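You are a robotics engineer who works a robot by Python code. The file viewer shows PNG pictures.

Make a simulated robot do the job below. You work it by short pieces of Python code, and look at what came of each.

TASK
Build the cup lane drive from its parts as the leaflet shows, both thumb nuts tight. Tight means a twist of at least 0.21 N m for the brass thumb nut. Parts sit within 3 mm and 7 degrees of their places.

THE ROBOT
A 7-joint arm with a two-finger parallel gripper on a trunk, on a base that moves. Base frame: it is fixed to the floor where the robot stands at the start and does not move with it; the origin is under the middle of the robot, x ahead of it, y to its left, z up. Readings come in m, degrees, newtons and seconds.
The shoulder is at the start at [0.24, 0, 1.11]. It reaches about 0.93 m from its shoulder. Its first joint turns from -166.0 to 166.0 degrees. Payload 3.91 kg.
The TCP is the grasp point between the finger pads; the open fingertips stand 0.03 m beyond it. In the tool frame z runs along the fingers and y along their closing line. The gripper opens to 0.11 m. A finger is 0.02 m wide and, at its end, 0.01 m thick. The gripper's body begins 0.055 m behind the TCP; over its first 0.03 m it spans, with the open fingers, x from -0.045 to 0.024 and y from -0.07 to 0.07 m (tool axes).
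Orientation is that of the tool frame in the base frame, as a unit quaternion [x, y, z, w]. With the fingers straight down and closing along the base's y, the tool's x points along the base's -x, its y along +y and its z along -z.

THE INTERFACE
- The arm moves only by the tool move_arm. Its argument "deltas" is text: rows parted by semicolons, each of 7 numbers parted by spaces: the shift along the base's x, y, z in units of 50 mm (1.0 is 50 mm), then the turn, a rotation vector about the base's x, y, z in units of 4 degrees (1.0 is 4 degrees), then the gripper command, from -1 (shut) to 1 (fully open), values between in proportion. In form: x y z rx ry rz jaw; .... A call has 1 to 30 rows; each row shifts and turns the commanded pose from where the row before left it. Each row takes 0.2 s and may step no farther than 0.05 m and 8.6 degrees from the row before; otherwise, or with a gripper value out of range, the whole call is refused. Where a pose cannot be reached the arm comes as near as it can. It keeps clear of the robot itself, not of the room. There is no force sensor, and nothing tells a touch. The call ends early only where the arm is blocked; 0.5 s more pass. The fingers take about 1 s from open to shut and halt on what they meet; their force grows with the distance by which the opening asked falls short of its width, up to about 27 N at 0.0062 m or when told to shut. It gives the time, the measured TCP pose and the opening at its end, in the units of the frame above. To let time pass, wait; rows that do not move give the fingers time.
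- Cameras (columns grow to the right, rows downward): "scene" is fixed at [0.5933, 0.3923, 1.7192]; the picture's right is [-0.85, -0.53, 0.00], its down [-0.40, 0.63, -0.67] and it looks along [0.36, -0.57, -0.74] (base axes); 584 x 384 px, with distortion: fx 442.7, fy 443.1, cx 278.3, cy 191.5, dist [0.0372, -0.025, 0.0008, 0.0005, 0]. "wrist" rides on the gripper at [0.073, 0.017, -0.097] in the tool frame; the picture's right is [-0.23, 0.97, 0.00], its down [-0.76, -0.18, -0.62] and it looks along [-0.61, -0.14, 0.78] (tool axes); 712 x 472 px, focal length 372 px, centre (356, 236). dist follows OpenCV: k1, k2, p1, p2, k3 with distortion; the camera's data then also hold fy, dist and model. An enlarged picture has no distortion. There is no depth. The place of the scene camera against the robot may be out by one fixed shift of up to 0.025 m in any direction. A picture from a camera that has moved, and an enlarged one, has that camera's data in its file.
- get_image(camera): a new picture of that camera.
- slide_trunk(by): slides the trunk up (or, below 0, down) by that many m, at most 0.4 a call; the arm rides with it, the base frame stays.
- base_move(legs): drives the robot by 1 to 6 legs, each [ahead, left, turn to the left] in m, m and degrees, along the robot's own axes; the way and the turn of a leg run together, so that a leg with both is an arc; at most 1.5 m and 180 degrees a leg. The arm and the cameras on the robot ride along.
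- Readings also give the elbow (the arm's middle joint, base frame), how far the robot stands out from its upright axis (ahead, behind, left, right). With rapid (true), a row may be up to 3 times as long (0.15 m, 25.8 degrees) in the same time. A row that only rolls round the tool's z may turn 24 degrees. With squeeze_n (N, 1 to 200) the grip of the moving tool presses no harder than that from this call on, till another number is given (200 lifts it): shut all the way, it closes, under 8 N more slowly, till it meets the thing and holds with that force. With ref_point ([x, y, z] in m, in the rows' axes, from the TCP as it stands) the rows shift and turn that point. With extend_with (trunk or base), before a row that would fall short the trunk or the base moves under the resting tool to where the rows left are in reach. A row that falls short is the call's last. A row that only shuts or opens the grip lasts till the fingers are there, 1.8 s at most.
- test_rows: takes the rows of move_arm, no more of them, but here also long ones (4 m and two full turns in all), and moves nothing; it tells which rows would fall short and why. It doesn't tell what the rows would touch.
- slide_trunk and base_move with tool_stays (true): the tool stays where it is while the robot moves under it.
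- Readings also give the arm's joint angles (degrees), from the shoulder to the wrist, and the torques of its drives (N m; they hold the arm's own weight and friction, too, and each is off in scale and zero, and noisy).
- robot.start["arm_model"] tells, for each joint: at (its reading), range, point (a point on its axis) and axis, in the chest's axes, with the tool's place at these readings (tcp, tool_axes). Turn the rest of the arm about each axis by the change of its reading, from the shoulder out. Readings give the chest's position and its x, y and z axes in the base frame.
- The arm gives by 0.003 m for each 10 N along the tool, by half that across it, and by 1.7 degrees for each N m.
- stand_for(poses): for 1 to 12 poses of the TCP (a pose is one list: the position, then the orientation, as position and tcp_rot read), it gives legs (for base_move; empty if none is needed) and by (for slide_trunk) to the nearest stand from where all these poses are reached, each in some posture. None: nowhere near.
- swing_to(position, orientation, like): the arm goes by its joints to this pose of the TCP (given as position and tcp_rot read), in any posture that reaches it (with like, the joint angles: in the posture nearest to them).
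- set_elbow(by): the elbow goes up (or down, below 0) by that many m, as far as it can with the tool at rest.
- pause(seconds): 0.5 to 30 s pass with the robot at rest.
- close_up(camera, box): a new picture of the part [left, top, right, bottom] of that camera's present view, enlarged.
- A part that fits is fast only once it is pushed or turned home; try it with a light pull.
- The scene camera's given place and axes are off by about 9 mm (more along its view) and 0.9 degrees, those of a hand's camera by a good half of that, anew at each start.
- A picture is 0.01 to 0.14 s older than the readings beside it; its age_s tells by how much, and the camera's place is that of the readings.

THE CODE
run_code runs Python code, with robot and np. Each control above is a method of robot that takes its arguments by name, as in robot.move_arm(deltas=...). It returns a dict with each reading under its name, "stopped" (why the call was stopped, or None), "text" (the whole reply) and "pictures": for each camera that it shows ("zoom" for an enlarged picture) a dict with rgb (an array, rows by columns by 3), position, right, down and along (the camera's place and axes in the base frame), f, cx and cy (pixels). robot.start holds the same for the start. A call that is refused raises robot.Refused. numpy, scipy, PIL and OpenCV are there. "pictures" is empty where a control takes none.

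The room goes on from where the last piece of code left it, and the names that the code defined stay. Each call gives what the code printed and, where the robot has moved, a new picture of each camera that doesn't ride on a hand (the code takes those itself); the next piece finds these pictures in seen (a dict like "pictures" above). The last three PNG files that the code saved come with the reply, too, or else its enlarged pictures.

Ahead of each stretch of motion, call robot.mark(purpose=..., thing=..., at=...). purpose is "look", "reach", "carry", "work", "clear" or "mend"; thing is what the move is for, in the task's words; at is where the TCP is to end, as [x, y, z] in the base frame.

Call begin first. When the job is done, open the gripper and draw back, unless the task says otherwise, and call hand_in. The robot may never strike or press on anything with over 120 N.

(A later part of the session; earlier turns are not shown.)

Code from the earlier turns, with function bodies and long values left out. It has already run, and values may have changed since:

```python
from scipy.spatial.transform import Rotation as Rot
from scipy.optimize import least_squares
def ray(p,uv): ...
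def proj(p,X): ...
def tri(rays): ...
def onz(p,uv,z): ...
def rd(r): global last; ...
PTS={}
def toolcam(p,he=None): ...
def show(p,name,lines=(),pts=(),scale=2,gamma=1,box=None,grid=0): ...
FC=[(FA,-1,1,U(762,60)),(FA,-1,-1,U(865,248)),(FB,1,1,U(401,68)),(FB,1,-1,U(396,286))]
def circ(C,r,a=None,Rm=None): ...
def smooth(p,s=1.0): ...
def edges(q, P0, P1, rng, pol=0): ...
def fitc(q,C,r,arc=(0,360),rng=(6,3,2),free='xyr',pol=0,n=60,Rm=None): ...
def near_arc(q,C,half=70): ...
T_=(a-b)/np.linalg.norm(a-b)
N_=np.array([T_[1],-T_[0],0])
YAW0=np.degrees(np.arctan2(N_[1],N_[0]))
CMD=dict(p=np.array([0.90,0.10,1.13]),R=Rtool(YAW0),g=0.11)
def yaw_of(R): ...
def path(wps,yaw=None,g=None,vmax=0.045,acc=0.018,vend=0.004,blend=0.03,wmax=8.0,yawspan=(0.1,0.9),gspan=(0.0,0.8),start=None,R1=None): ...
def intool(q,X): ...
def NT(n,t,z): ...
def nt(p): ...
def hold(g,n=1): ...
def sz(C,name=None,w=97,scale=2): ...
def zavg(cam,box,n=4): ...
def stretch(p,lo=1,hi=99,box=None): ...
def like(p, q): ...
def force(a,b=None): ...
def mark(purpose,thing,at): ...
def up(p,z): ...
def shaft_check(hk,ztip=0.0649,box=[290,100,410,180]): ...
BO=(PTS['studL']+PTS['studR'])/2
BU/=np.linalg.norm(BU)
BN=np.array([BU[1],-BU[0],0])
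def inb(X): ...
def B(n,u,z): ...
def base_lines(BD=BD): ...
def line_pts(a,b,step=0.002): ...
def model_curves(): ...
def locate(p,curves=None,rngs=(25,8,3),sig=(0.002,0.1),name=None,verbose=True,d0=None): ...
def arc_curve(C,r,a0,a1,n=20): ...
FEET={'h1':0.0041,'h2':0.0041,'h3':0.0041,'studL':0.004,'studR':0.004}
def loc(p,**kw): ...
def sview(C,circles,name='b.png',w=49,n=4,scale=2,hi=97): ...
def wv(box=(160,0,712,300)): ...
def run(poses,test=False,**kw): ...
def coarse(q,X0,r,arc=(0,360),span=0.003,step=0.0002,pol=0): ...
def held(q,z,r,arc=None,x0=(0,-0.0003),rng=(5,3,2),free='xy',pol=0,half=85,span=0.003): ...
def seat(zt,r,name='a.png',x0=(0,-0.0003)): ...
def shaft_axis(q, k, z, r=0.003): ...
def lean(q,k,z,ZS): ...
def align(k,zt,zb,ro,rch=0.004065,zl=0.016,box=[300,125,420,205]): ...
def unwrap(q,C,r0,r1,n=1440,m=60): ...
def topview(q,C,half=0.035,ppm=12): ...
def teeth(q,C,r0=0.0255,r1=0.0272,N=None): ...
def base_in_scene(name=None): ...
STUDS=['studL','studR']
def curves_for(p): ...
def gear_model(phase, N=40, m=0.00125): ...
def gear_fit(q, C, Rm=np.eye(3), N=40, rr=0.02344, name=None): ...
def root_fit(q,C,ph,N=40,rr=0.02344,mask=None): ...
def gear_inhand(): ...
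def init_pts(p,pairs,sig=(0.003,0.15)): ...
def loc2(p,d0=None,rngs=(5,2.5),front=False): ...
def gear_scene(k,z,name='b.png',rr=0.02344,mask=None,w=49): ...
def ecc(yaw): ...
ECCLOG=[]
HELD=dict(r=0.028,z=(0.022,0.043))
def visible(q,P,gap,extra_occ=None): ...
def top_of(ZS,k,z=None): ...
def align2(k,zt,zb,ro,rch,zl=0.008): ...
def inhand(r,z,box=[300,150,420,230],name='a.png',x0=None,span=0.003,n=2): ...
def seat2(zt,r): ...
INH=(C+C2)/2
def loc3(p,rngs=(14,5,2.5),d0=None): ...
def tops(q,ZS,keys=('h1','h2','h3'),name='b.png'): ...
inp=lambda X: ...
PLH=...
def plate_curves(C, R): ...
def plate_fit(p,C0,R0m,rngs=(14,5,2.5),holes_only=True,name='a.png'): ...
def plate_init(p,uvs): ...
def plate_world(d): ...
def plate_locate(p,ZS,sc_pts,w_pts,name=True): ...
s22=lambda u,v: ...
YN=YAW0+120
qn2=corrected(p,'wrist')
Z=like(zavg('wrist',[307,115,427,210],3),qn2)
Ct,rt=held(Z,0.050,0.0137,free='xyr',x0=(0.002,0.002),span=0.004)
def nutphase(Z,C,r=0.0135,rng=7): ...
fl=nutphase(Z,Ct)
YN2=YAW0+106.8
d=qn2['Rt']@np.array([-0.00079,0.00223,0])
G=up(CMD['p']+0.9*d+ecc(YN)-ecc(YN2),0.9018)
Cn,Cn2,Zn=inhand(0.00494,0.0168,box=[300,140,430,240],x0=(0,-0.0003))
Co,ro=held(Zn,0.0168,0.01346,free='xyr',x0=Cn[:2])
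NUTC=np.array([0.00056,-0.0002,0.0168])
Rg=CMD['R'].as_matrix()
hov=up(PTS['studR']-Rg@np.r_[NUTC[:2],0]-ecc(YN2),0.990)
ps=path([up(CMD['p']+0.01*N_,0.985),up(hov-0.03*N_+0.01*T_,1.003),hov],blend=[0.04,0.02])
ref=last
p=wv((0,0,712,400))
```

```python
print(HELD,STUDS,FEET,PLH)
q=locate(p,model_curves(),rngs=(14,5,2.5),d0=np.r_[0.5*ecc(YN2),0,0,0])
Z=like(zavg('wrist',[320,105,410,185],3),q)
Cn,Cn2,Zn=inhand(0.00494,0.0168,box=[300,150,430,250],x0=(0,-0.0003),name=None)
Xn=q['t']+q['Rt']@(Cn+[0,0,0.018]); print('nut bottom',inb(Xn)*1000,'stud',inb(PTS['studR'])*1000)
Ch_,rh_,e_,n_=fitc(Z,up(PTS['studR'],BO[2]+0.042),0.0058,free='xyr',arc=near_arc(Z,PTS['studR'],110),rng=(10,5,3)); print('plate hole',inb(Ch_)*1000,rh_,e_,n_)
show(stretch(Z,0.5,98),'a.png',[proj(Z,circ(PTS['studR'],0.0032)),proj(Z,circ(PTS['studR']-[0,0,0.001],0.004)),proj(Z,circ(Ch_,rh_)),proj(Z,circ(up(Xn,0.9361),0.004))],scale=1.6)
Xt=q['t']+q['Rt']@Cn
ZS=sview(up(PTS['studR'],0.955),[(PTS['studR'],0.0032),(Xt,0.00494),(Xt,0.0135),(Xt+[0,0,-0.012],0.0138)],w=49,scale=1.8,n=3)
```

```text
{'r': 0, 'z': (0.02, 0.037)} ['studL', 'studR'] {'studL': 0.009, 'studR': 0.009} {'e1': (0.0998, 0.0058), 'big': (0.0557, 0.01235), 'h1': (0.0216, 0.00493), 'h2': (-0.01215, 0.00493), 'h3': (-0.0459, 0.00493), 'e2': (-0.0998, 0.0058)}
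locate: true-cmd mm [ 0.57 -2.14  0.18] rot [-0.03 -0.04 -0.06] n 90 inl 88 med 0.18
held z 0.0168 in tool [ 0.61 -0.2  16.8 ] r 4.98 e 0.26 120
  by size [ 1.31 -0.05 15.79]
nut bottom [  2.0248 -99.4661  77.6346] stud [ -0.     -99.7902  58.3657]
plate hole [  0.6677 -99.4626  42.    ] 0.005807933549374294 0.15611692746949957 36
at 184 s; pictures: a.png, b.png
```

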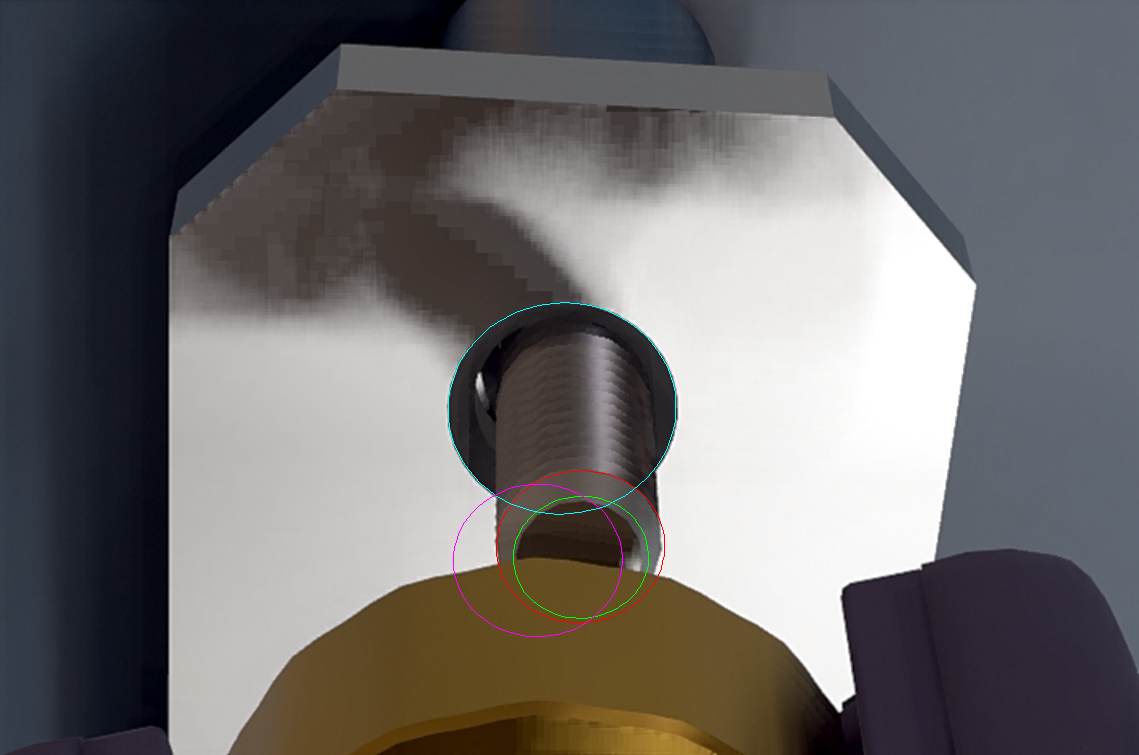

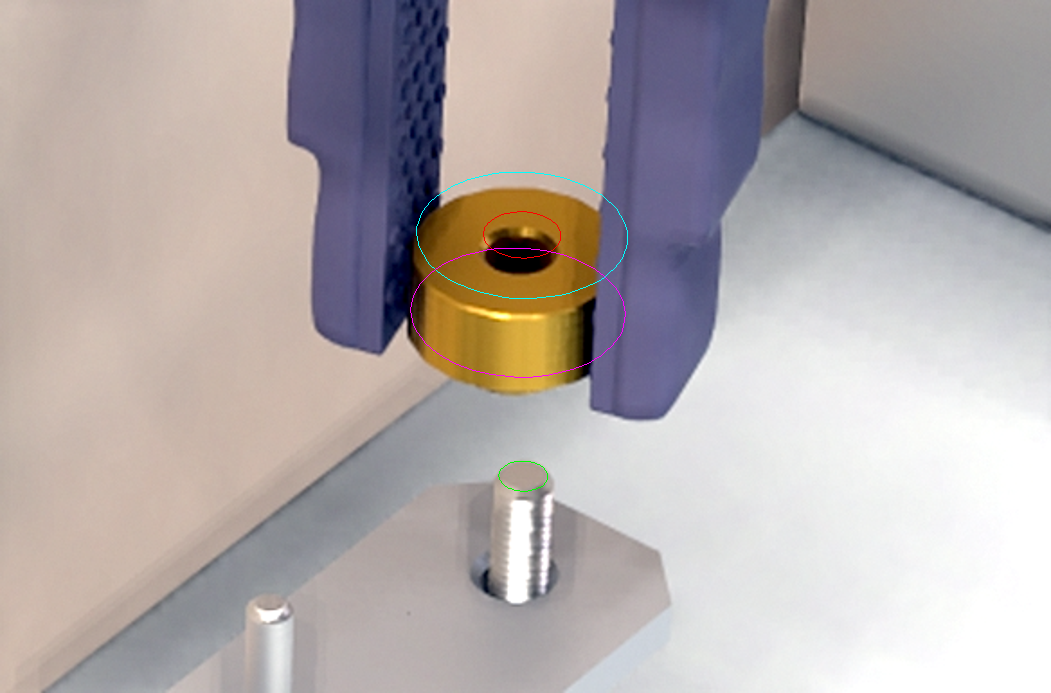

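```python
def both(Zw,ZS,Cw,r,arcs=(0,360),dz=0,rng=(10,5,3),span=0.004):
    X0=coarse(ZS,Cw+[0,0,dz],r,span=span); Cs,rs,e,n=fitc(ZS,X0,r,free='xyr',arc=arcs,rng=rng)
    X,err=tri([ray(Zw,proj(Zw,Cw)),ray(ZS,proj(ZS,Cs))]); print('scene r',round(rs*1000,2),'e',round(e,2),'tri',(inb(X)*1000).round(2),'miss',np.round(np.array(err)*1000,2)); return X,Cs,rs
Xnt,Cs,rs=both(q,ZS,Xt,0.005,dz=-0.0015,rng=(4,3,2),span=0.002)
Cst,rst,e_,n_=fitc(Z,PTS['studR'],0.003,free='xyr',arc=near_arc(Z,PTS['studR'],85),rng=(6,3,2)); print('wrist stud',inb(Cst)*1000,rst,e_)
Cst,rst,e_,n_=fitc(Z,Cst,0.003,free='xy',arc=near_arc(Z,PTS['studR'],85),rng=(4,2)); print('wrist stud',inb(Cst)*1000,rst,e_)
print('scene stud sil'); 
Xs_,Cs2,rs2=both(q,ZS,Cst,0.003,rng=(3,2),span=0.001)
print('nut in tool',intool(q,Xnt)*1000)
show(stretch(ZS,0.5,98),'b.png',[proj(ZS,circ(Xnt,rs)),proj(ZS,circ(Xnt,0.0135)),proj(ZS,circ(Xnt-[0,0,0.012],0.0138)),proj(ZS,circ(Xnt-[0,0,0.018],0.009)),proj(ZS,circ(Xs_,0.003)),proj(ZS,circ(Xs_-[0,0,0.001],0.004))],scale=2.4)
```

```text
scene r 4.95 e 0.19 tri [  1.85 -98.41  94.06] miss [0.09 0.09]
wrist stud [  0.1105 -99.7786  58.3657] 0.002932344376385524 0.19533672173063943
wrist stud [  0.1127 -99.6924  58.3657] 0.003 0.2784913829101839
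scene stud sil
scene r 2.96 e 0.22 tri [  0.02 -99.88  58.6 ] miss [0.12 0.12]
nut in tool [-0.4449 -0.3327 18.3716]
at 184 s; pictures: b.png
```

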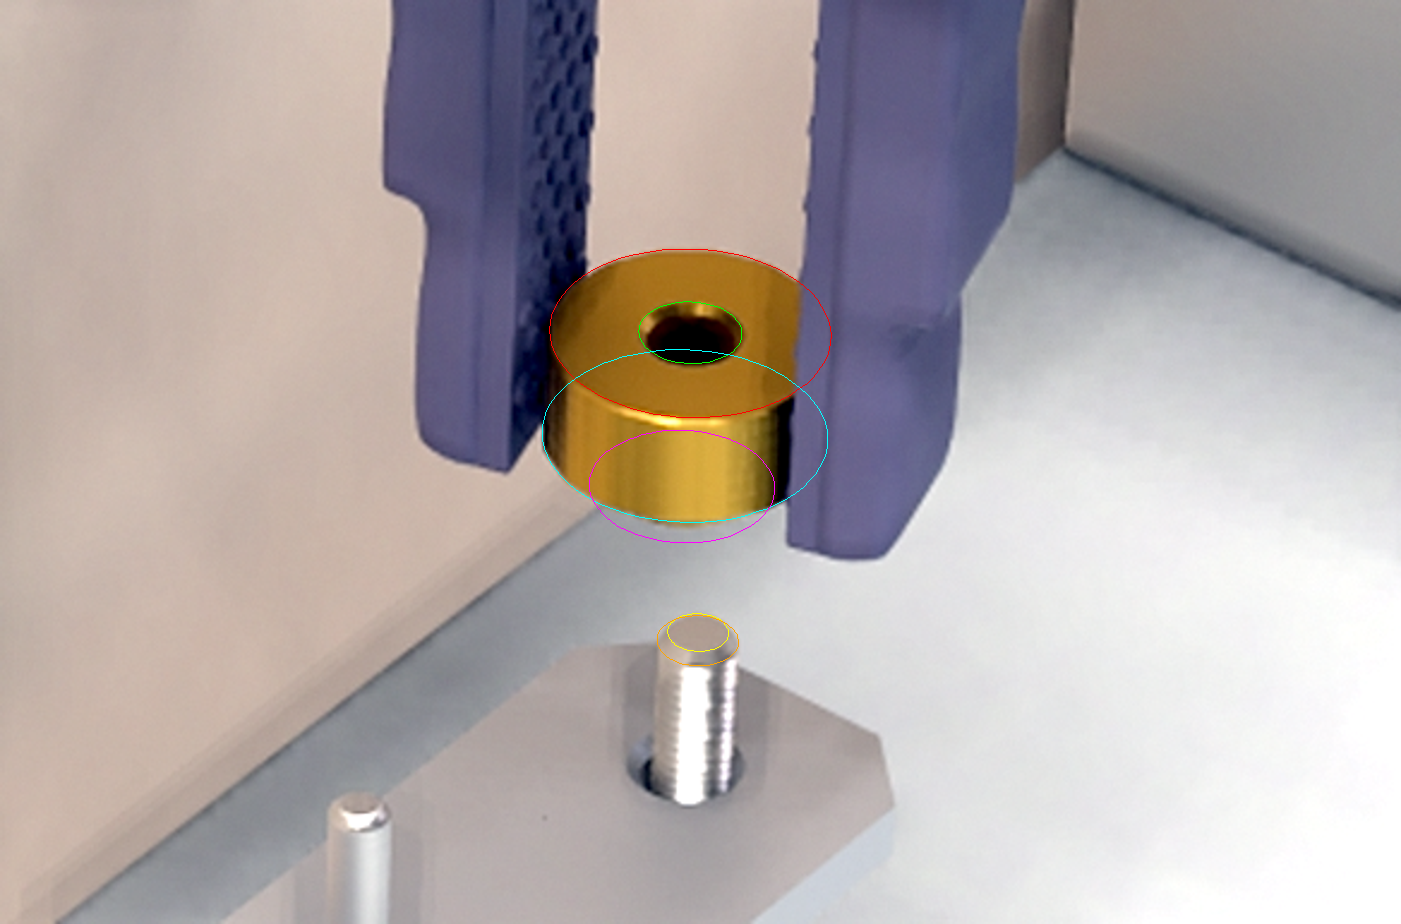

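```python
dv=-0.00183*BN-0.00145*BU
tg=up(CMD['p']+0.9*dv,0.9690)
mark('carry','thumb nut',tg)
run(path([up(tg,0.980),tg],vmax=0.006,blend=0.003,vend=0.002))
force(ref)
def nutlook(k,zguess=None,name=True):
    p=wv((0,0,712,400)); q=locate(p,model_curves(),rngs=(14,5,2.5),d0=np.r_[0.5*ecc(yaw_of(CMD['R'])),0,0,0])
    Zw=like(zavg('wrist',[300,150,430,250],2),q)
    C,rr=held(Zw,zguess or 0.0182,0.005,free='xyr',x0=(-0.0003,-0.0003))
    ZS=sview(up(PTS[k],0.945),[],w=49,name=None,n=3)
    try:
        X,Cs,rs=both(q,ZS,C,0.005,rng=(4,3,2),span=0.002); print('nut in tool',(intool(q,X)*1000).round(2))
    except Exception as e: X=C; print(e)
    if name:
        show(stretch(Zw,0.5,98),'a.png',[proj(Zw,circ(C,rr))],scale=1.2)
        show(stretch(ZS,0.5,98),'b.png',[proj(ZS,circ(X,0.005)),proj(ZS,circ(up(PTS[k],BO[2]+0.042),0.0058))],scale=1.8)
    return q,X,Zw,ZS
q,X,Zw,ZS=nutlook('studR')
```

```text
t 184.7 p [1.065, -0.5082, 0.9686] q [0.758, -0.652, 0.0, 0.0] gap 0.027 stop None
  J [68.7, 86.9, -83.4, 67.5, 84.5, -94.8, -100.3] T [0.21, 22.98, 7.76, 1.49, -0.06, 0.14, -0.04]
  err mm [ 0.2 -0.9 -0.4] deg [-0.   -0.   -0.03] elbow [0.7073, -0.4599, 1.1467]
  force on hand (n,t,z) [ 0.3  0.1 -0.9] dT [ 0.66  0.64 -0.1   0.88  0.01  0.03  0.  ]
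locate: true-cmd mm [ 0.79 -2.38 -0.21] rot [-0.01 -0.06 -0.06] n 81 inl 80 med 0.1
held z 0.0182 in tool [-0.36 -0.4  18.2 ] r 5.05 e 0.25 119
scene r 4.97 e 0.23 tri [  0.49 -99.89  72.67] miss [0.07 0.07]
nut in tool [-0.46 -0.36 18.38]
at 185 s; pictures: scene, a.png, b.png
```

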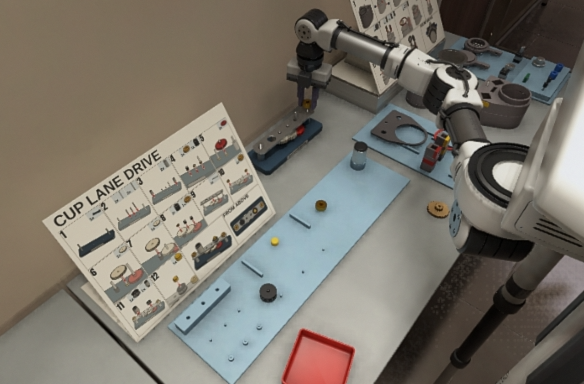

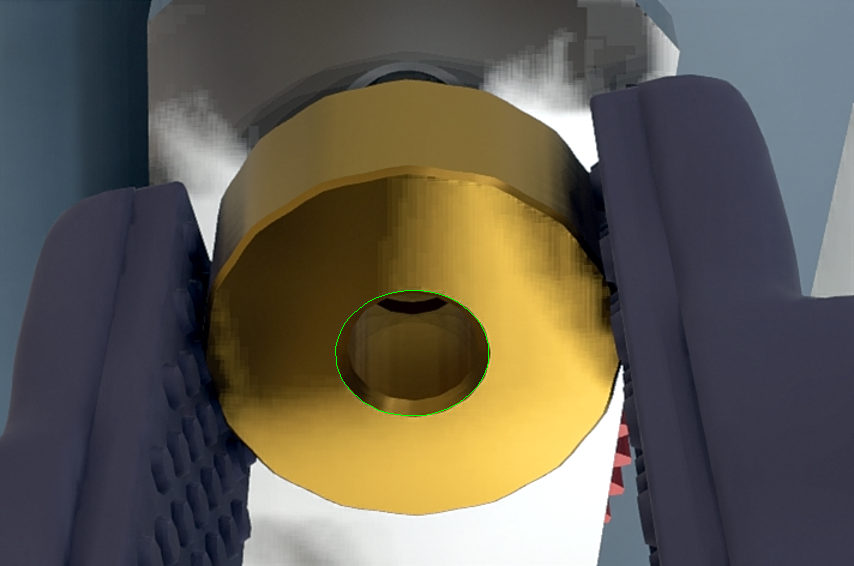

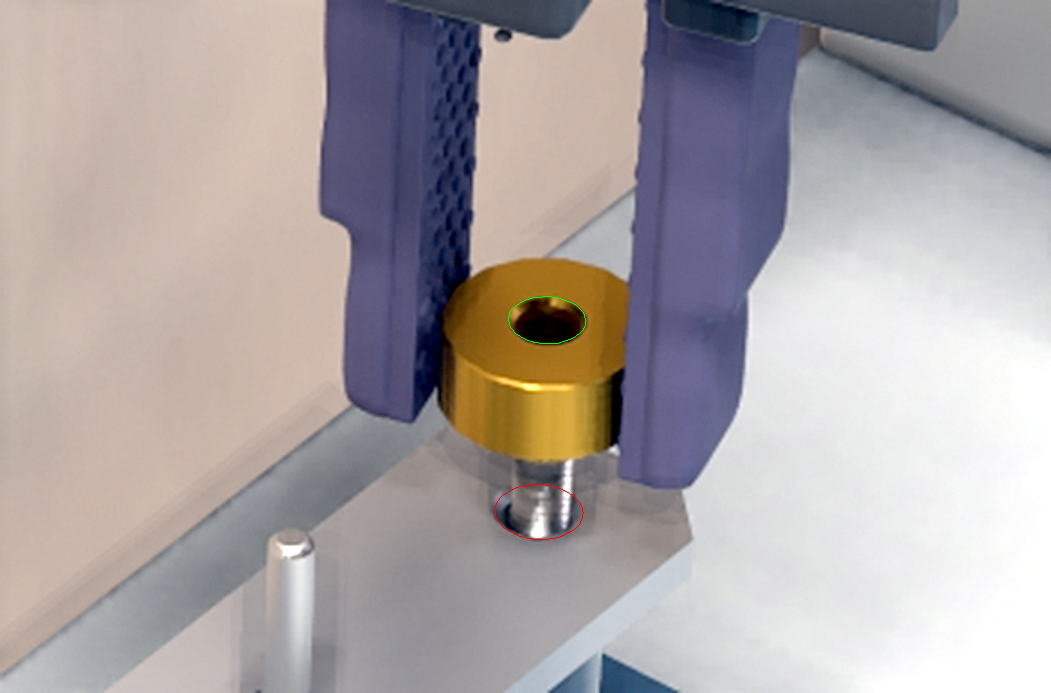

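```python
ref=last
c=CMD['p']-0.0004*BN
for i in range(6):
    c=c-[0,0,0.002]
    run([(c.copy(),CMD['R'],0.0)]); F=force(ref)
    if F[2]>2.5: break
q,X,Zw,ZS=nutlook('studR')
```

```text
t 185.2 p [1.0654, -0.5083, 0.9656] q [0.758, -0.652, 0.0, 0.0] gap 0.027 stop None
  J [68.7, 86.7, -83.4, 67.5, 84.4, -94.7, -100.3] T [0.03, 22.53, 7.83, 1.66, -0.08, 0.15, -0.04]
  err mm [ 1.  -1.  -1.4] deg [-0.   -0.   -0.03] elbow [0.7092, -0.459, 1.1452]
  force on hand (n,t,z) [-0.1 -0.2  0.5] dT [-0.18 -0.45  0.07  0.17 -0.02  0.01  0.  ]
t 185.7 p [1.0643, -0.509, 0.9652] q [0.758, -0.652, 0.0, 0.0] gap 0.027 stop None
  J [68.7, 86.6, -83.5, 67.5, 84.3, -94.6, -100.3] T [-0.1, 22.04, 7.78, 1.28, -0.06, 0.17, -0.03]
  err mm [-0.1 -1.7  0.2] deg [-0.   -0.   -0.03] elbow [0.7059, -0.4606, 1.144]
  force on hand (n,t,z) [-0.3 -0.2  1.3] dT [-0.31 -0.94  0.02 -0.21  0.    0.03  0.01]
t 186.4 p [1.0643, -0.5066, 0.9625] q [0.758, -0.652, 0.001, 0.0] gap 0.027 stop None
  J [68.8, 86.3, -83.6, 67.8, 84.1, -94.4, -100.2] T [-0.24, 21.91, 8.0, 1.36, 0.24, 0.08, -0.09]
  err mm [-0.1  0.7 -0.5] deg [-0.07 -0.09 -0.03] elbow [0.7051, -0.4636, 1.1435]
  force on hand (n,t,z) [ 0.4 -1.1  0.9] dT [-0.45 -1.07  0.24 -0.13  0.3  -0.06 -0.05]
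t 187.2 p [1.0645, -0.5092, 0.96] q [0.758, -0.652, 0.0, 0.0] gap 0.027 stop None
  J [68.8, 86.1, -83.7, 67.7, 84.0, -94.3, -100.2] T [-0.49, 22.96, 8.27, 1.85, 0.26, 0.1, -0.04]
  err mm [ 0.1 -1.9 -1. ] deg [-0.   -0.   -0.03] elbow [0.7063, -0.464, 1.1437]
  force on hand (n,t,z) [ 0.3 -1.4 -0.7] dT [-0.7  -0.02  0.51  0.36  0.32 -0.04  0.  ]
t 187.5 p [1.0644, -0.5092, 0.96] q [0.758, -0.652, 0.0, 0.0] gap 0.027 stop None
  J [68.8, 86.1, -83.6, 67.7, 84.0, -94.3, -100.3] T [-0.9, 20.72, 7.27, 1.3, -0.02, 0.2, -0.11]
  err mm [ 0.  -1.9  1. ] deg [-0.   -0.   -0.03] elbow [0.7063, -0.464, 1.1437]
  force on hand (n,t,z) [-0.7 -0.8  3.5] dT [-1.11 -2.26 -0.49 -0.19  0.04  0.06 -0.07]
locate: true-cmd mm [ 0.38 -1.88 -0.05] rot [-0.01 -0.06 -0.04] n 75 inl 71 med 0.2
held z 0.0182 in tool [-0.13 -0.37 18.2 ] r 5.04 e 0.25 113
scene r 4.95 e 0.2 tri [  -0.1  -100.31   63.92] miss [0.16 0.16]
nut in tool [ 0.44 -0.4  17.29]
at 188 s; pictures: scene, a.png, b.png
```

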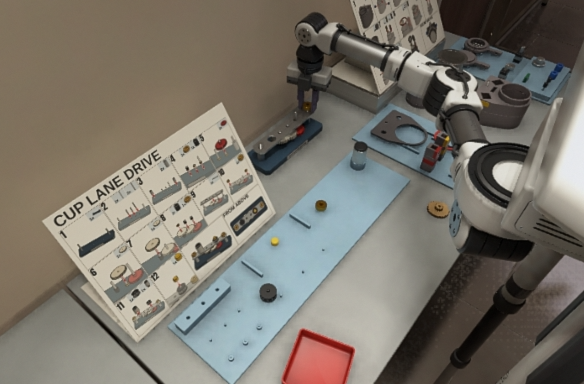

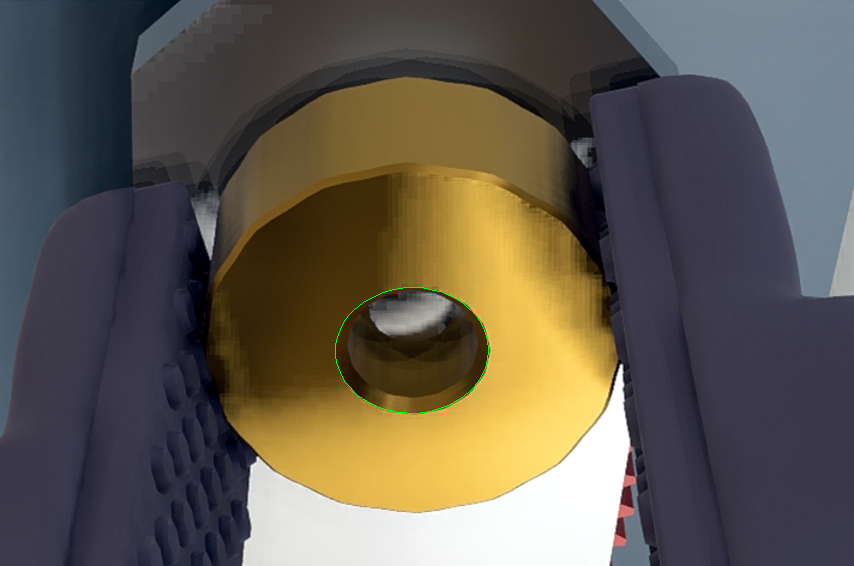

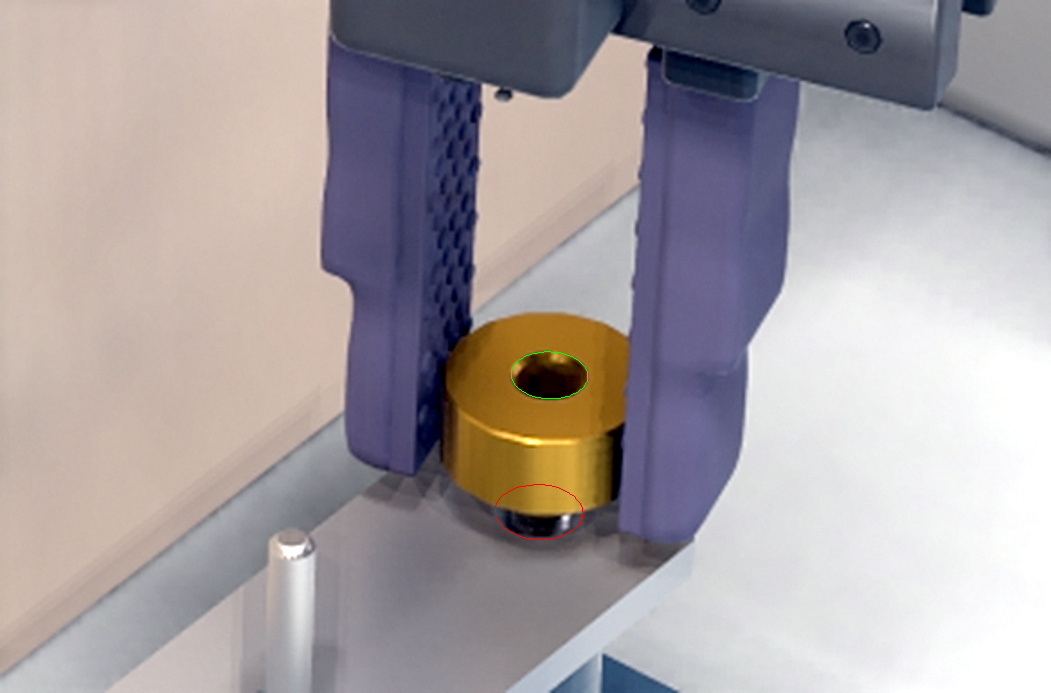

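```python
for yw,c,d in ECCLOG:
    print(round(yw,1),nt(c).round(3),(nt(d)*1000).round(2),'model',(nt(ecc(yw+YAW0))*1000).round(2))
print('now',(nt(q['t']-CMD['p'])*1000).round(2),(nt(ecc(YN2))*1000).round(2), nt(CMD['p']), nt(PTS['studR']))
# pure roll rows allowed?
for txt,kw in (("0 0 0 0 0 -5.625 -1;"*9,{}),("0.005 0 -0.002 0 0 -5.625 -1;"*9,{}),("0 0 0 0 0 -5.625 -1;"*9,{'ref_point':[0.001,0,0]}),("0.005 0 -0.002 0 0 -5.625 -1;"*9,{'rapid':True})):
    try: print(kw,robot.test_rows(deltas=txt[:-1],**kw)['text'])
    except Exception as e: print(kw,'ERR',e)
```

```text
90.0 [ 1.126 -0.228  0.967] [-1.49 -1.88  0.76] model [-1.35 -2.1  -0.  ]
90.0 [ 1.127 -0.228  0.958] [-0.03 -1.72  0.95] model [-1.35 -2.1  -0.  ]
90.0 [ 1.127 -0.228  0.939] [-0.07 -2.09  1.68] model [-1.35 -2.1  -0.  ]
90.0 [ 1.127 -0.265  0.96 ] [-0.62 -0.23  1.03] model [-1.35 -2.1  -0.  ]
90.0 [ 1.127 -0.267  0.934] [-0.62 -0.24  1.4 ] model [-1.35 -2.1  -0.  ]
0.0 [ 1.129 -0.298  0.986] [-1.58 -0.22  0.85] model [-0.7  -0.25 -0.  ]
0.0 [ 1.13  -0.298  0.933] [-1.66  0.15  1.62] model [-0.7  -0.25 -0.  ]
90.3 [ 1.126 -0.255  0.945] [ 0.31  0.12 -0.5 ] model [-1.35 -2.11 -0.  ]
now [ 0.65 -1.81 -0.05] [-1.12 -2.44 -0.  ] [ 1.1257 -0.3508  0.959 ] [ 1.127  -0.3524  0.9361]
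{} every row is in reach
{} every row is in reach
{'ref_point': [0.001, 0, 0]} every row is in reach
{'rapid': True} every row is in reach
at 188 s; pictures: scene
```

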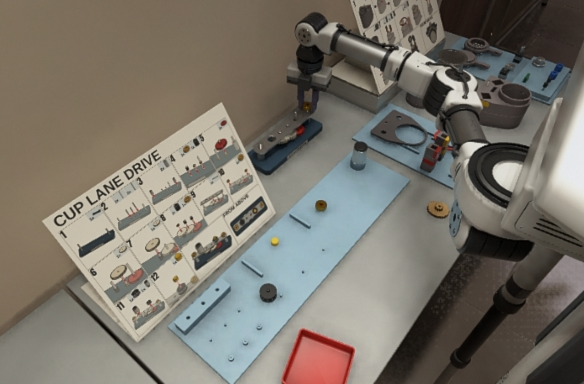

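```python
def turn(dyaw,off=(0,0),dz=0,step=8.44,g=None,start=None):
    # roll about a point 'off' (tool x,y) from the commanded axis
    p0,Ra,g0=start if start else (CMD['p'],CMD['R'],CMD['g']); g=g0 if g is None else g
    o=np.r_[off,0]; c=p0+Ra.apply(o); n=int(np.ceil(abs(dyaw)/step-1e-6)); out=[]
    for i in range(1,n+1):
        R=Rot.from_euler('z',dyaw*i/n,degrees=True)*Ra
        out.append((c-R.apply(o)+[0,0,dz*i/n],R,g))
    return out
mark('work','thumb nut',CMD['p'])
run(turn(-101.25,(0.0013,0),-0.0004)); force(ref)
q,X,Zw,ZS=nutlook('studR'); base_in_scene();
```

```text
t 190.3 p [1.0648, -0.5097, 0.96] q [0.025, 1.0, 0.0, -0.002] gap 0.027 stop None
  J [68.2, 85.1, -81.4, 66.8, 82.0, -96.0, 0.7] T [-0.12, 21.28, 7.31, 1.28, -0.29, 0.65, -0.07]
  err mm [-1.1 -1.1  1.4] deg [ 0.01  0.23 -0.24] elbow [0.7102, -0.4624, 1.1339]
  force on hand (n,t,z) [-2.6  0.7  3.4] dT [-0.33 -1.7  -0.45 -0.21 -0.23  0.51 -0.03]
locate: true-cmd mm [-0.69 -0.36  0.14] rot [-0.04  0.18 -0.27] n 58 inl 50 med 0.35
held z 0.0182 in tool [-0.15 -0.35 18.2 ] r 5.05 e 0.24 119
scene r 5.3 e 0.24 tri [  -0.1  -100.06   63.48] miss [0.41 0.41]
nut in tool [-0.16 -0.29 17.51]
base edge shifts mm [(0.0, 0.18, 0.08), (1.0, 0.06, -0.1), (2.0, -0.06, -0.11), (4.0, -0.06, -1.19), (5.0, 1.13, -0.54), (6.0, 0.16, 0.14), (7.0, 0.13, 0.34)]
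at 190 s; pictures: scene, a.png, b.png
```

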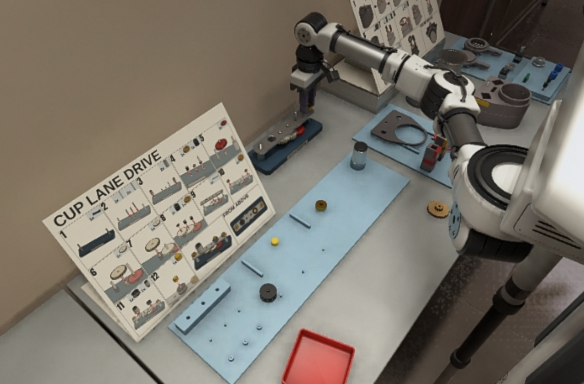

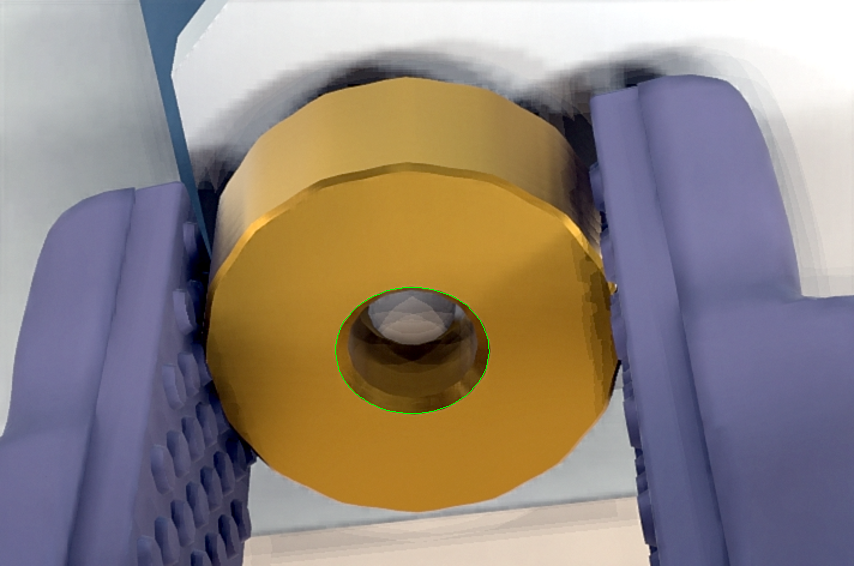

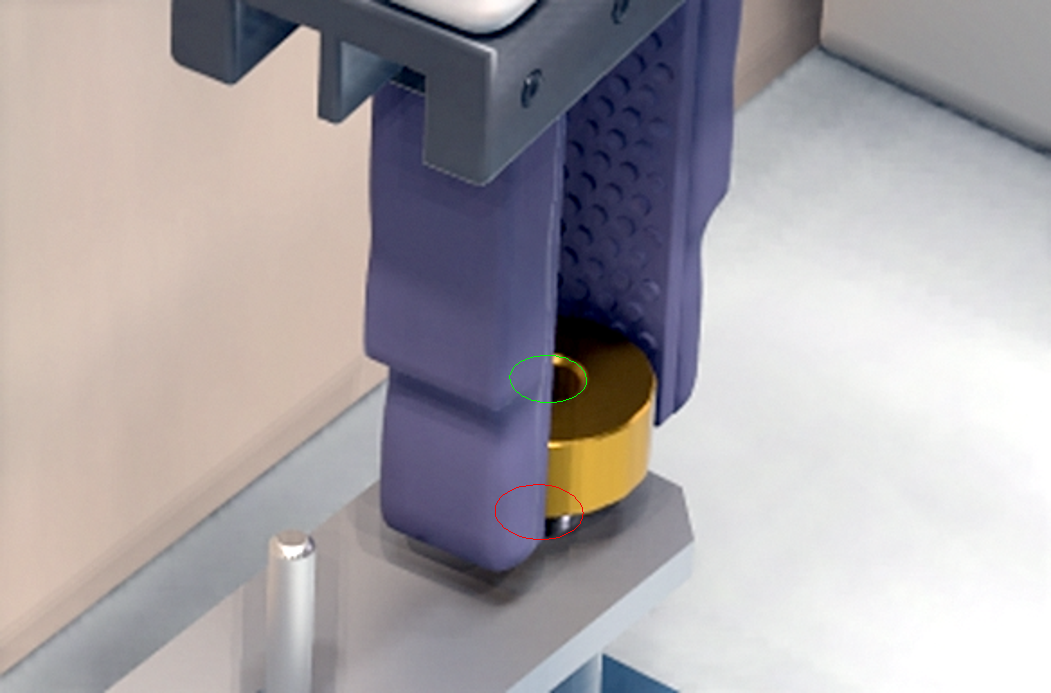

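```python
CR=NT(1.12585,-0.3517,0)
st=(up(CR,CMD['p'][2])-CMD['R'].apply([0.00095,0,0]),CMD['R'],0.0)
run(turn(-101.25,(0.00095,0),-0.0004,start=st)); force(ref)
q,X,Zw,ZS=nutlook('studR'); base_in_scene();
sz(up(PTS['studR'],1.04),'c.png',w=130,scale=1.6);
```

```text
t 193.1 p [1.063, -0.5101, 0.9596] q [0.789, 0.614, 0.0, 0.0] gap 0.027 stop None
  J [67.8, 80.8, -76.4, 67.1, 76.1, -98.8, 101.3] T [-0.7, 20.26, 6.87, 2.79, 0.1, 0.1, 0.0]
  err mm [-1.2 -1.   1.4] deg [ 0.    0.   -0.35] elbow [0.7107, -0.4584, 1.1185]
  force on hand (n,t,z) [ 0.2 -1.8  3.7] dT [-0.91 -2.72 -0.89  1.3   0.16 -0.04  0.04]
locate: true-cmd mm [ 1.42 -1.43  1.61] rot [ 0.09  0.01 -0.27] n 81 inl 79 med 0.16
held z 0.0182 in tool [-0.15 -0.35 18.2 ] r 5.05 e 0.23 92
scene r 5.01 e 0.18 tri [   0.18 -101.06   63.24] miss [0.62 0.62]
nut in tool [ 0.16 -0.24 18.82]
base edge shifts mm [(0.0, 0.19, 0.08), (1.0, 0.05, -0.1), (2.0, -0.07, -0.11), (4.0, -0.09, -1.19), (5.0, nan, nan), (6.0, 0.09, 0.14), (7.0, 0.13, 0.34)]
at 193 s; pictures: scene, a.png, b.png, c.png
```

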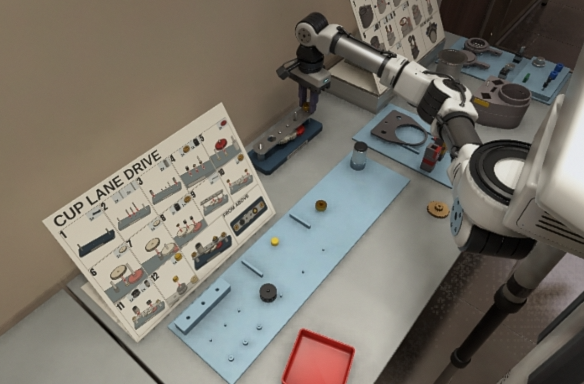

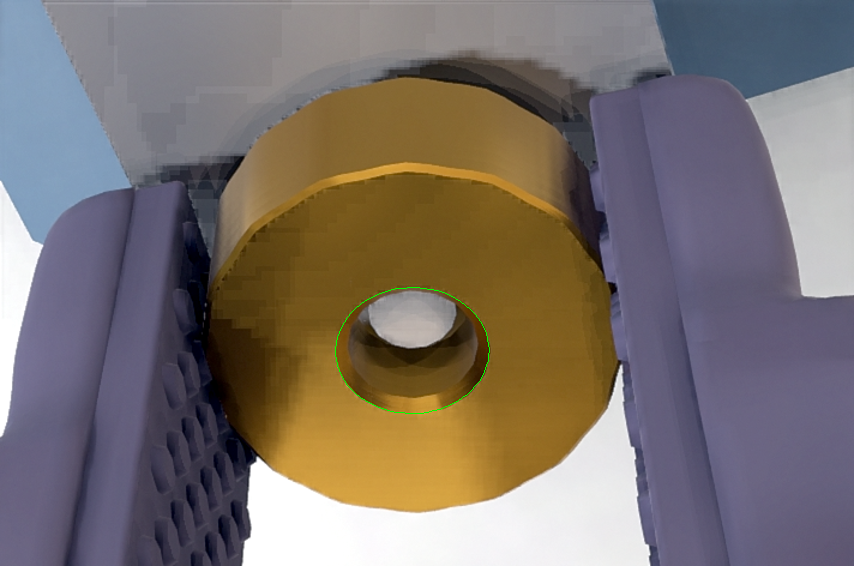

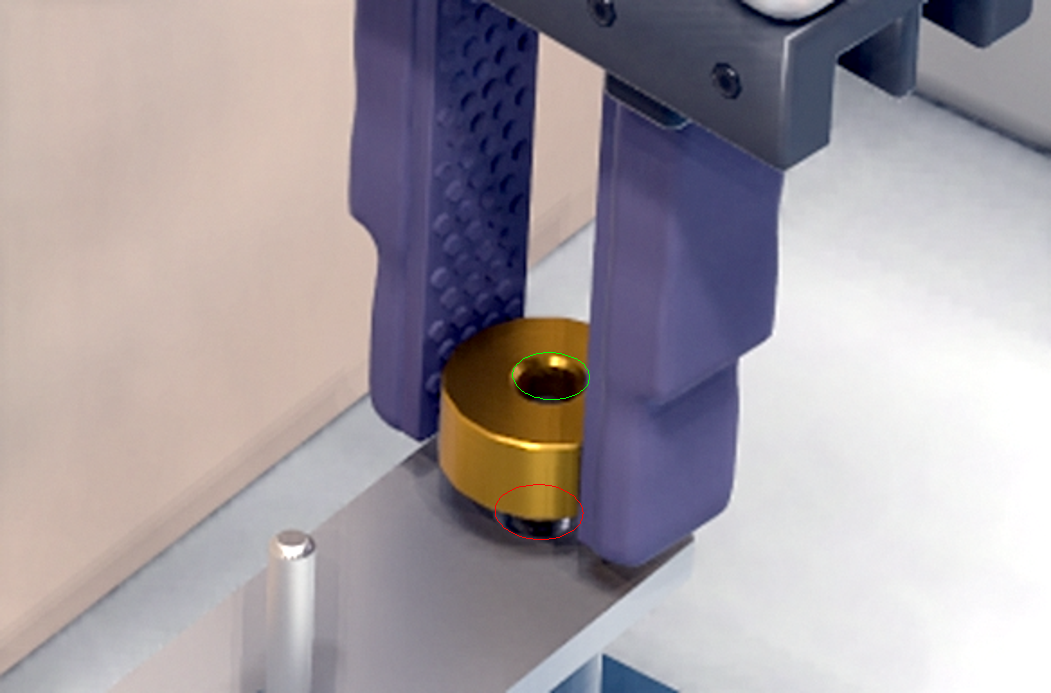

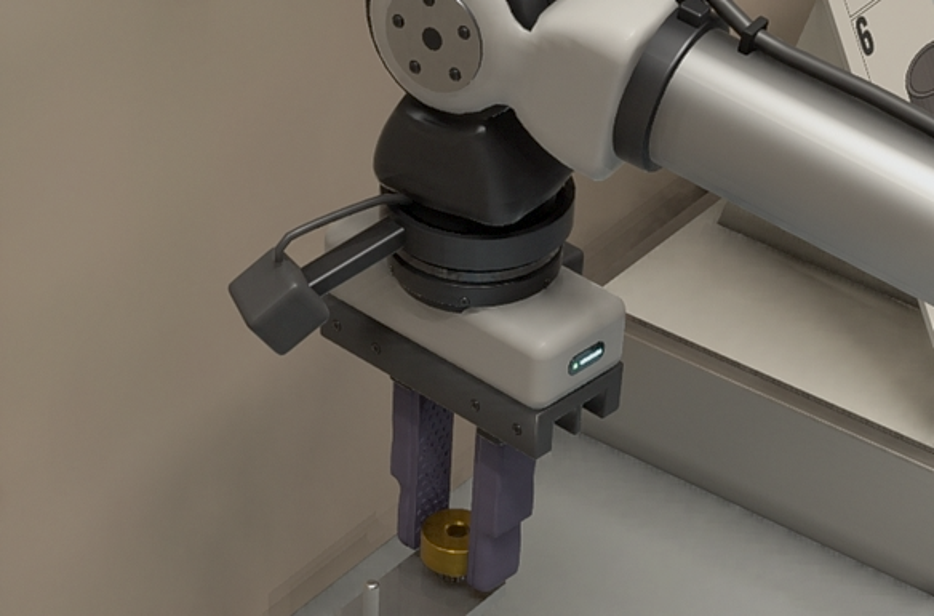

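```python
CR=NT(1.1258,-0.3520,0)
def back(dyaw,c,g=0.036):
    ps=hold(g,1)
    ps+=turn(dyaw-8.1,step=24,g=g)
    R=Rot.from_euler('z',8.1,degrees=True)*ps[-1][1]
    ps+=[(np.array(c),R,g),(np.array(c),R,0.0)]
    return ps
def fmt9(rows): return '; '.join(' '.join('%.6f'%v for v in r) for r in rows)
ref_free=ref
mark('work','thumb nut',up(CR,0.9582))
ps=back(202.5,up(CR,0.9582)); ps+=turn(-202.5,step=22.5,start=ps[-1])
run(ps); force(ref)
q,X,Zw2,ZS2=nutlook('studR');
```

```text
t 198.8 p [1.0643, -0.5088, 0.9579] q [0.787, 0.616, -0.002, -0.002] gap 0.0261 stop None
  J [67.6, 80.2, -75.9, 67.1, 75.5, -99.1, 101.1] T [-0.01, 24.4, 8.48, 1.99, -0.47, 0.44, -0.06]
  err mm [-0.  -0.3 -0.3] deg [ 0.04  0.32 -0.02] elbow [0.7087, -0.4575, 1.1168]
  force on hand (n,t,z) [-1.9  1.  -1.9] dT [-0.22  1.42  0.72  0.5  -0.41  0.3  -0.02]
locate: true-cmd mm [ 1.76 -0.71  0.15] rot [ 0.15  0.19 -0.06] n 83 inl 80 med 0.21
held z 0.0182 in tool [-2.48 -0.49 18.2 ] r 5.09 e 0.27 95
scene r 5.05 e 0.24 tri [   0.22 -101.29   62.51] miss [0.77 0.77]
nut in tool [-1.5  -0.24 18.09]
at 199 s; pictures: scene, a.png, b.png
```

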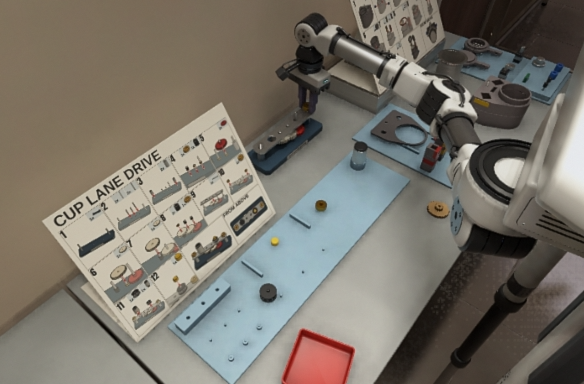

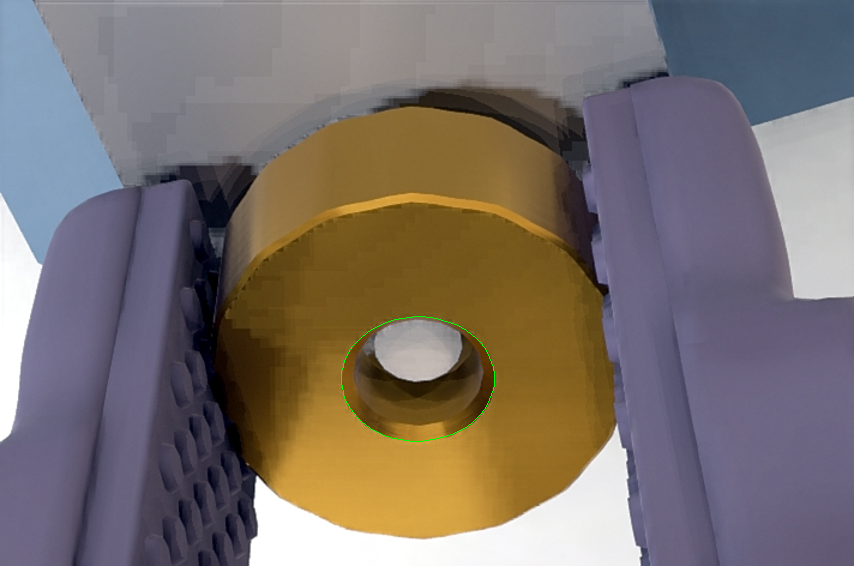

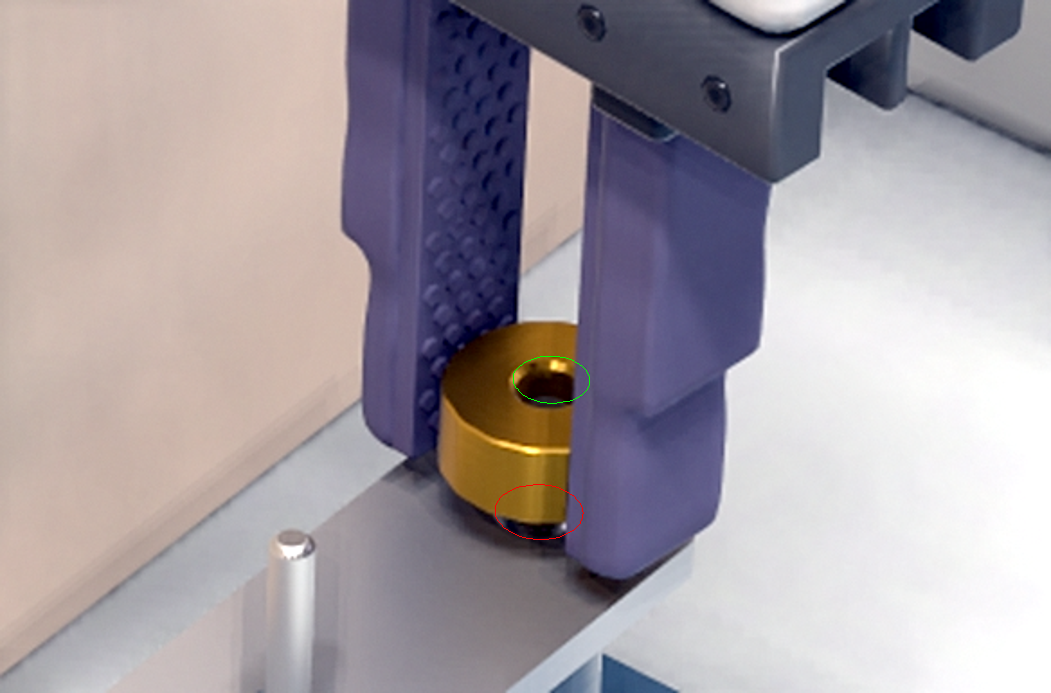

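```python
CR=NT(1.1256,-0.3520,0)
for z in (0.9573,0.9566,0.9559):
    ps=back(202.5,up(CR,z)); ps+=turn(-202.5,step=22.5,start=ps[-1])
    run(ps); force(ref)
    if abs(last['joint torques'][6]+0.05)>0.15: break
q,X,Zw3,ZS3=nutlook('studR'); base_in_scene();
```

```text
t 205.2 p [1.064, -0.5092, 0.9576] q [0.787, 0.617, 0.0, -0.001] gap 0.0267 stop None
  J [67.8, 80.2, -76.3, 67.4, 75.5, -98.7, 101.1] T [-0.32, 25.59, 9.38, 3.13, 0.04, 0.09, -0.1]
  err mm [-0.1 -0.7  0.3] deg [0.09 0.07 0.07] elbow [0.7097, -0.4538, 1.1172]
  force on hand (n,t,z) [ 0.3 -1.1 -5.4] dT [-0.53  2.61  1.62  1.64  0.1  -0.05 -0.06]
t 211.0 p [1.0646, -0.5093, 0.9581] q [0.789, 0.614, -0.001, 0.0] gap 0.0266 stop None
  J [67.9, 80.8, -76.7, 67.3, 76.1, -98.6, 101.5] T [-0.62, 22.35, 8.2, 3.53, 0.47, -0.33, -0.03]
  err mm [ 0.5 -0.8  1.5] deg [-0.07  0.09 -0.35] elbow [0.7084, -0.4592, 1.1153]
  force on hand (n,t,z) [ 2.6 -3.2 -1.1] dT [-0.83 -0.63  0.44  2.04  0.53 -0.47  0.01]
t 217.1 p [1.0648, -0.5099, 0.9568] q [0.789, 0.615, -0.001, -0.003] gap 0.0261 stop None
  J [67.7, 80.5, -76.5, 66.9, 76.0, -98.7, 101.1] T [-0.25, 21.54, 7.54, 3.42, 0.38, -0.31, -0.06]
  err mm [ 0.7 -1.4  0.9] deg [ 0.2   0.3  -0.25] elbow [0.7097, -0.457, 1.1178]
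  force on hand (n,t,z) [ 2.5 -2.7  0.6] dT [-0.46 -1.44 -0.22  1.93  0.44 -0.45 -0.02]
locate: true-cmd mm [1.84 0.08 1.4 ] rot [ 0.18  0.23 -0.12] n 86 inl 80 med 0.44
held z 0.0182 in tool [-0.4  -0.33 18.2 ] r 5.06 e 0.31 116
scene r 4.65 e 0.37 tri [ -0.03 -99.51  61.1 ] miss [0.04 0.04]
nut in tool [-0.53 -0.35 18.46]
base edge shifts mm [(0.0, 0.24, 0.08), (1.0, 0.05, -0.09), (2.0, -0.06, -0.11), (4.0, -0.08, -1.02), (5.0, nan, nan), (6.0, 0.06, 0.14), (7.0, 0.27, 0.35)]
at 217 s; pictures: scene, a.png, b.png
```

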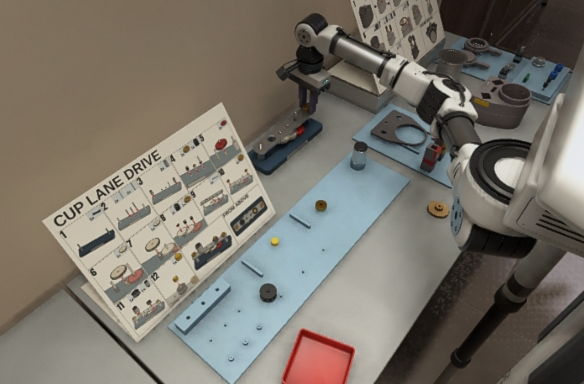

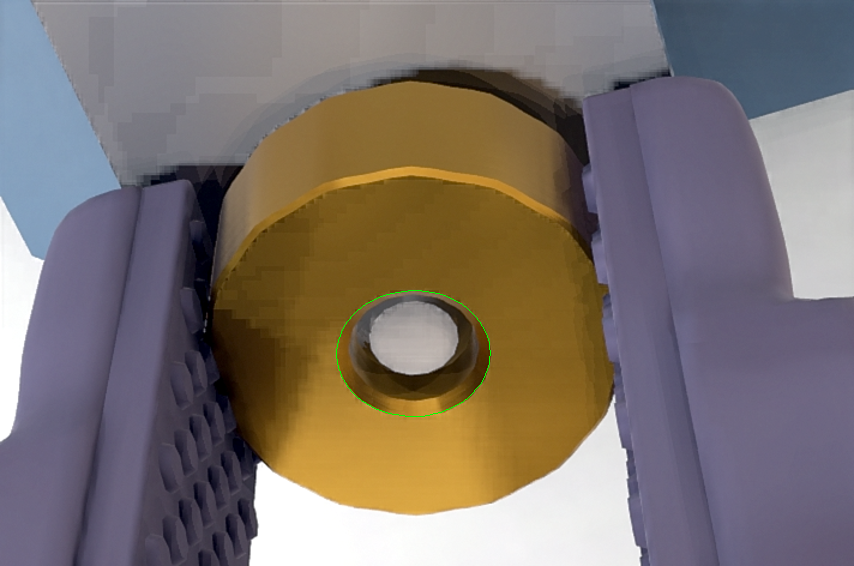

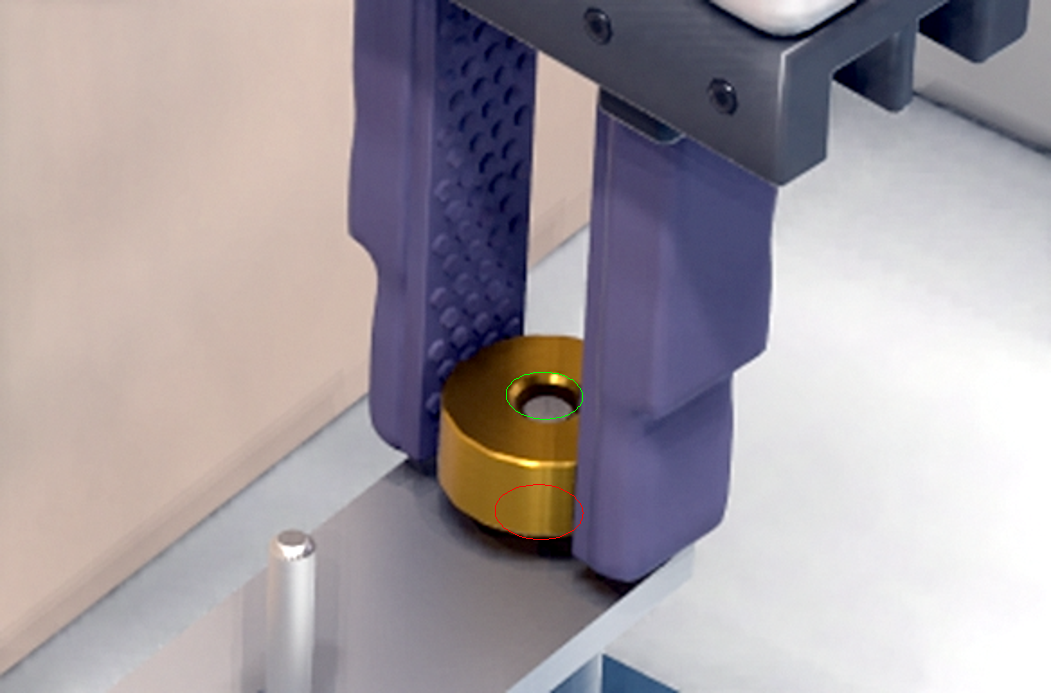

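```python
def depth(Zw=None,dguess=0.002,name='a.png',x0=(-0.001,-0.0003),zt=0.018):
    if Zw is None: Zw=zavg('wrist',[320,165,410,235],3)
    T=toolcam(Zw); smooth(T); T['Rt']=np.eye(3); T['t']=np.zeros(3)
    X0=coarse(T,np.r_[x0,zt],0.005,span=0.003); C,r,e,n=fitc(T,X0,0.005,free='xyr',n=120,rng=(5,3,2))
    S,rs,e2,n2=fitc(T,C+[0,0,dguess],0.003,free='zr',n=120,rng=(10,5,3))
    a=np.radians(np.arange(0,360,1.5)); 
    if name: show(stretch(T,0.5,98),name,[proj(T,circ(C,r)),proj(T,circ(S,rs))],scale=1.2)
    print('nut',(C*1000).round(2),'r',round(r*1000,2),'stud depth mm',round((S[2]-C[2])*1000,3),'r',round(rs*1000,2),'e',round(e2,2))
    return S[2]-C[2],C,T
depth(Zw2,0.004,name=None,x0=(-0.0025,-0.0004)); depth(Zw3,0.002,name=None); dd,_,_=depth()
ps=back(202.5,up(CR,0.9553)); ps+=turn(-202.5,step=22.5,start=ps[-1])
run(ps,squeeze_n=8); force(ref)
dd,_,_=depth(dguess=dd-0.0007); base_in_scene();
```

```text
nut [-2.35 -0.47 18.  ] r 5.09 stud depth mm 3.945 r 2.97 e 0.4
nut [-0.26 -0.3  18.  ] r 5.05 stud depth mm 1.891 r 2.99 e 0.28
nut [-0.29 -0.3  18.  ] r 5.05 stud depth mm 1.925 r 2.97 e 0.31
t 224.0 p [1.0647, -0.5084, 0.9568] q [0.787, 0.616, -0.001, -0.001] gap 0.0274 stop None
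  J [67.8, 81.5, -77.4, 67.1, 77.1, -98.4, 101.2] T [-0.36, 20.59, 6.67, 2.66, 0.49, -0.39, -0.04]
  err mm [0.6 0.1 1.5] deg [ 0.02  0.16 -0.02] elbow [0.7078, -0.4584, 1.1217]
  force on hand (n,t,z) [ 2.9 -2.8  2.6] dT [-0.57 -2.39 -1.09  1.17  0.55 -0.53  0.  ]
nut [-0.64 -0.25 18.  ] r 5.03 stud depth mm 1.22 r 2.97 e 0.29
base edge shifts mm [(0.0, 0.25, 0.08), (1.0, 0.06, -0.09), (2.0, -0.08, -0.11), (4.0, -0.08, -1.19), (5.0, nan, nan), (6.0, 0.05, 0.14), (7.0, 0.27, 0.35)]
at 224 s; pictures: scene, a.png
```

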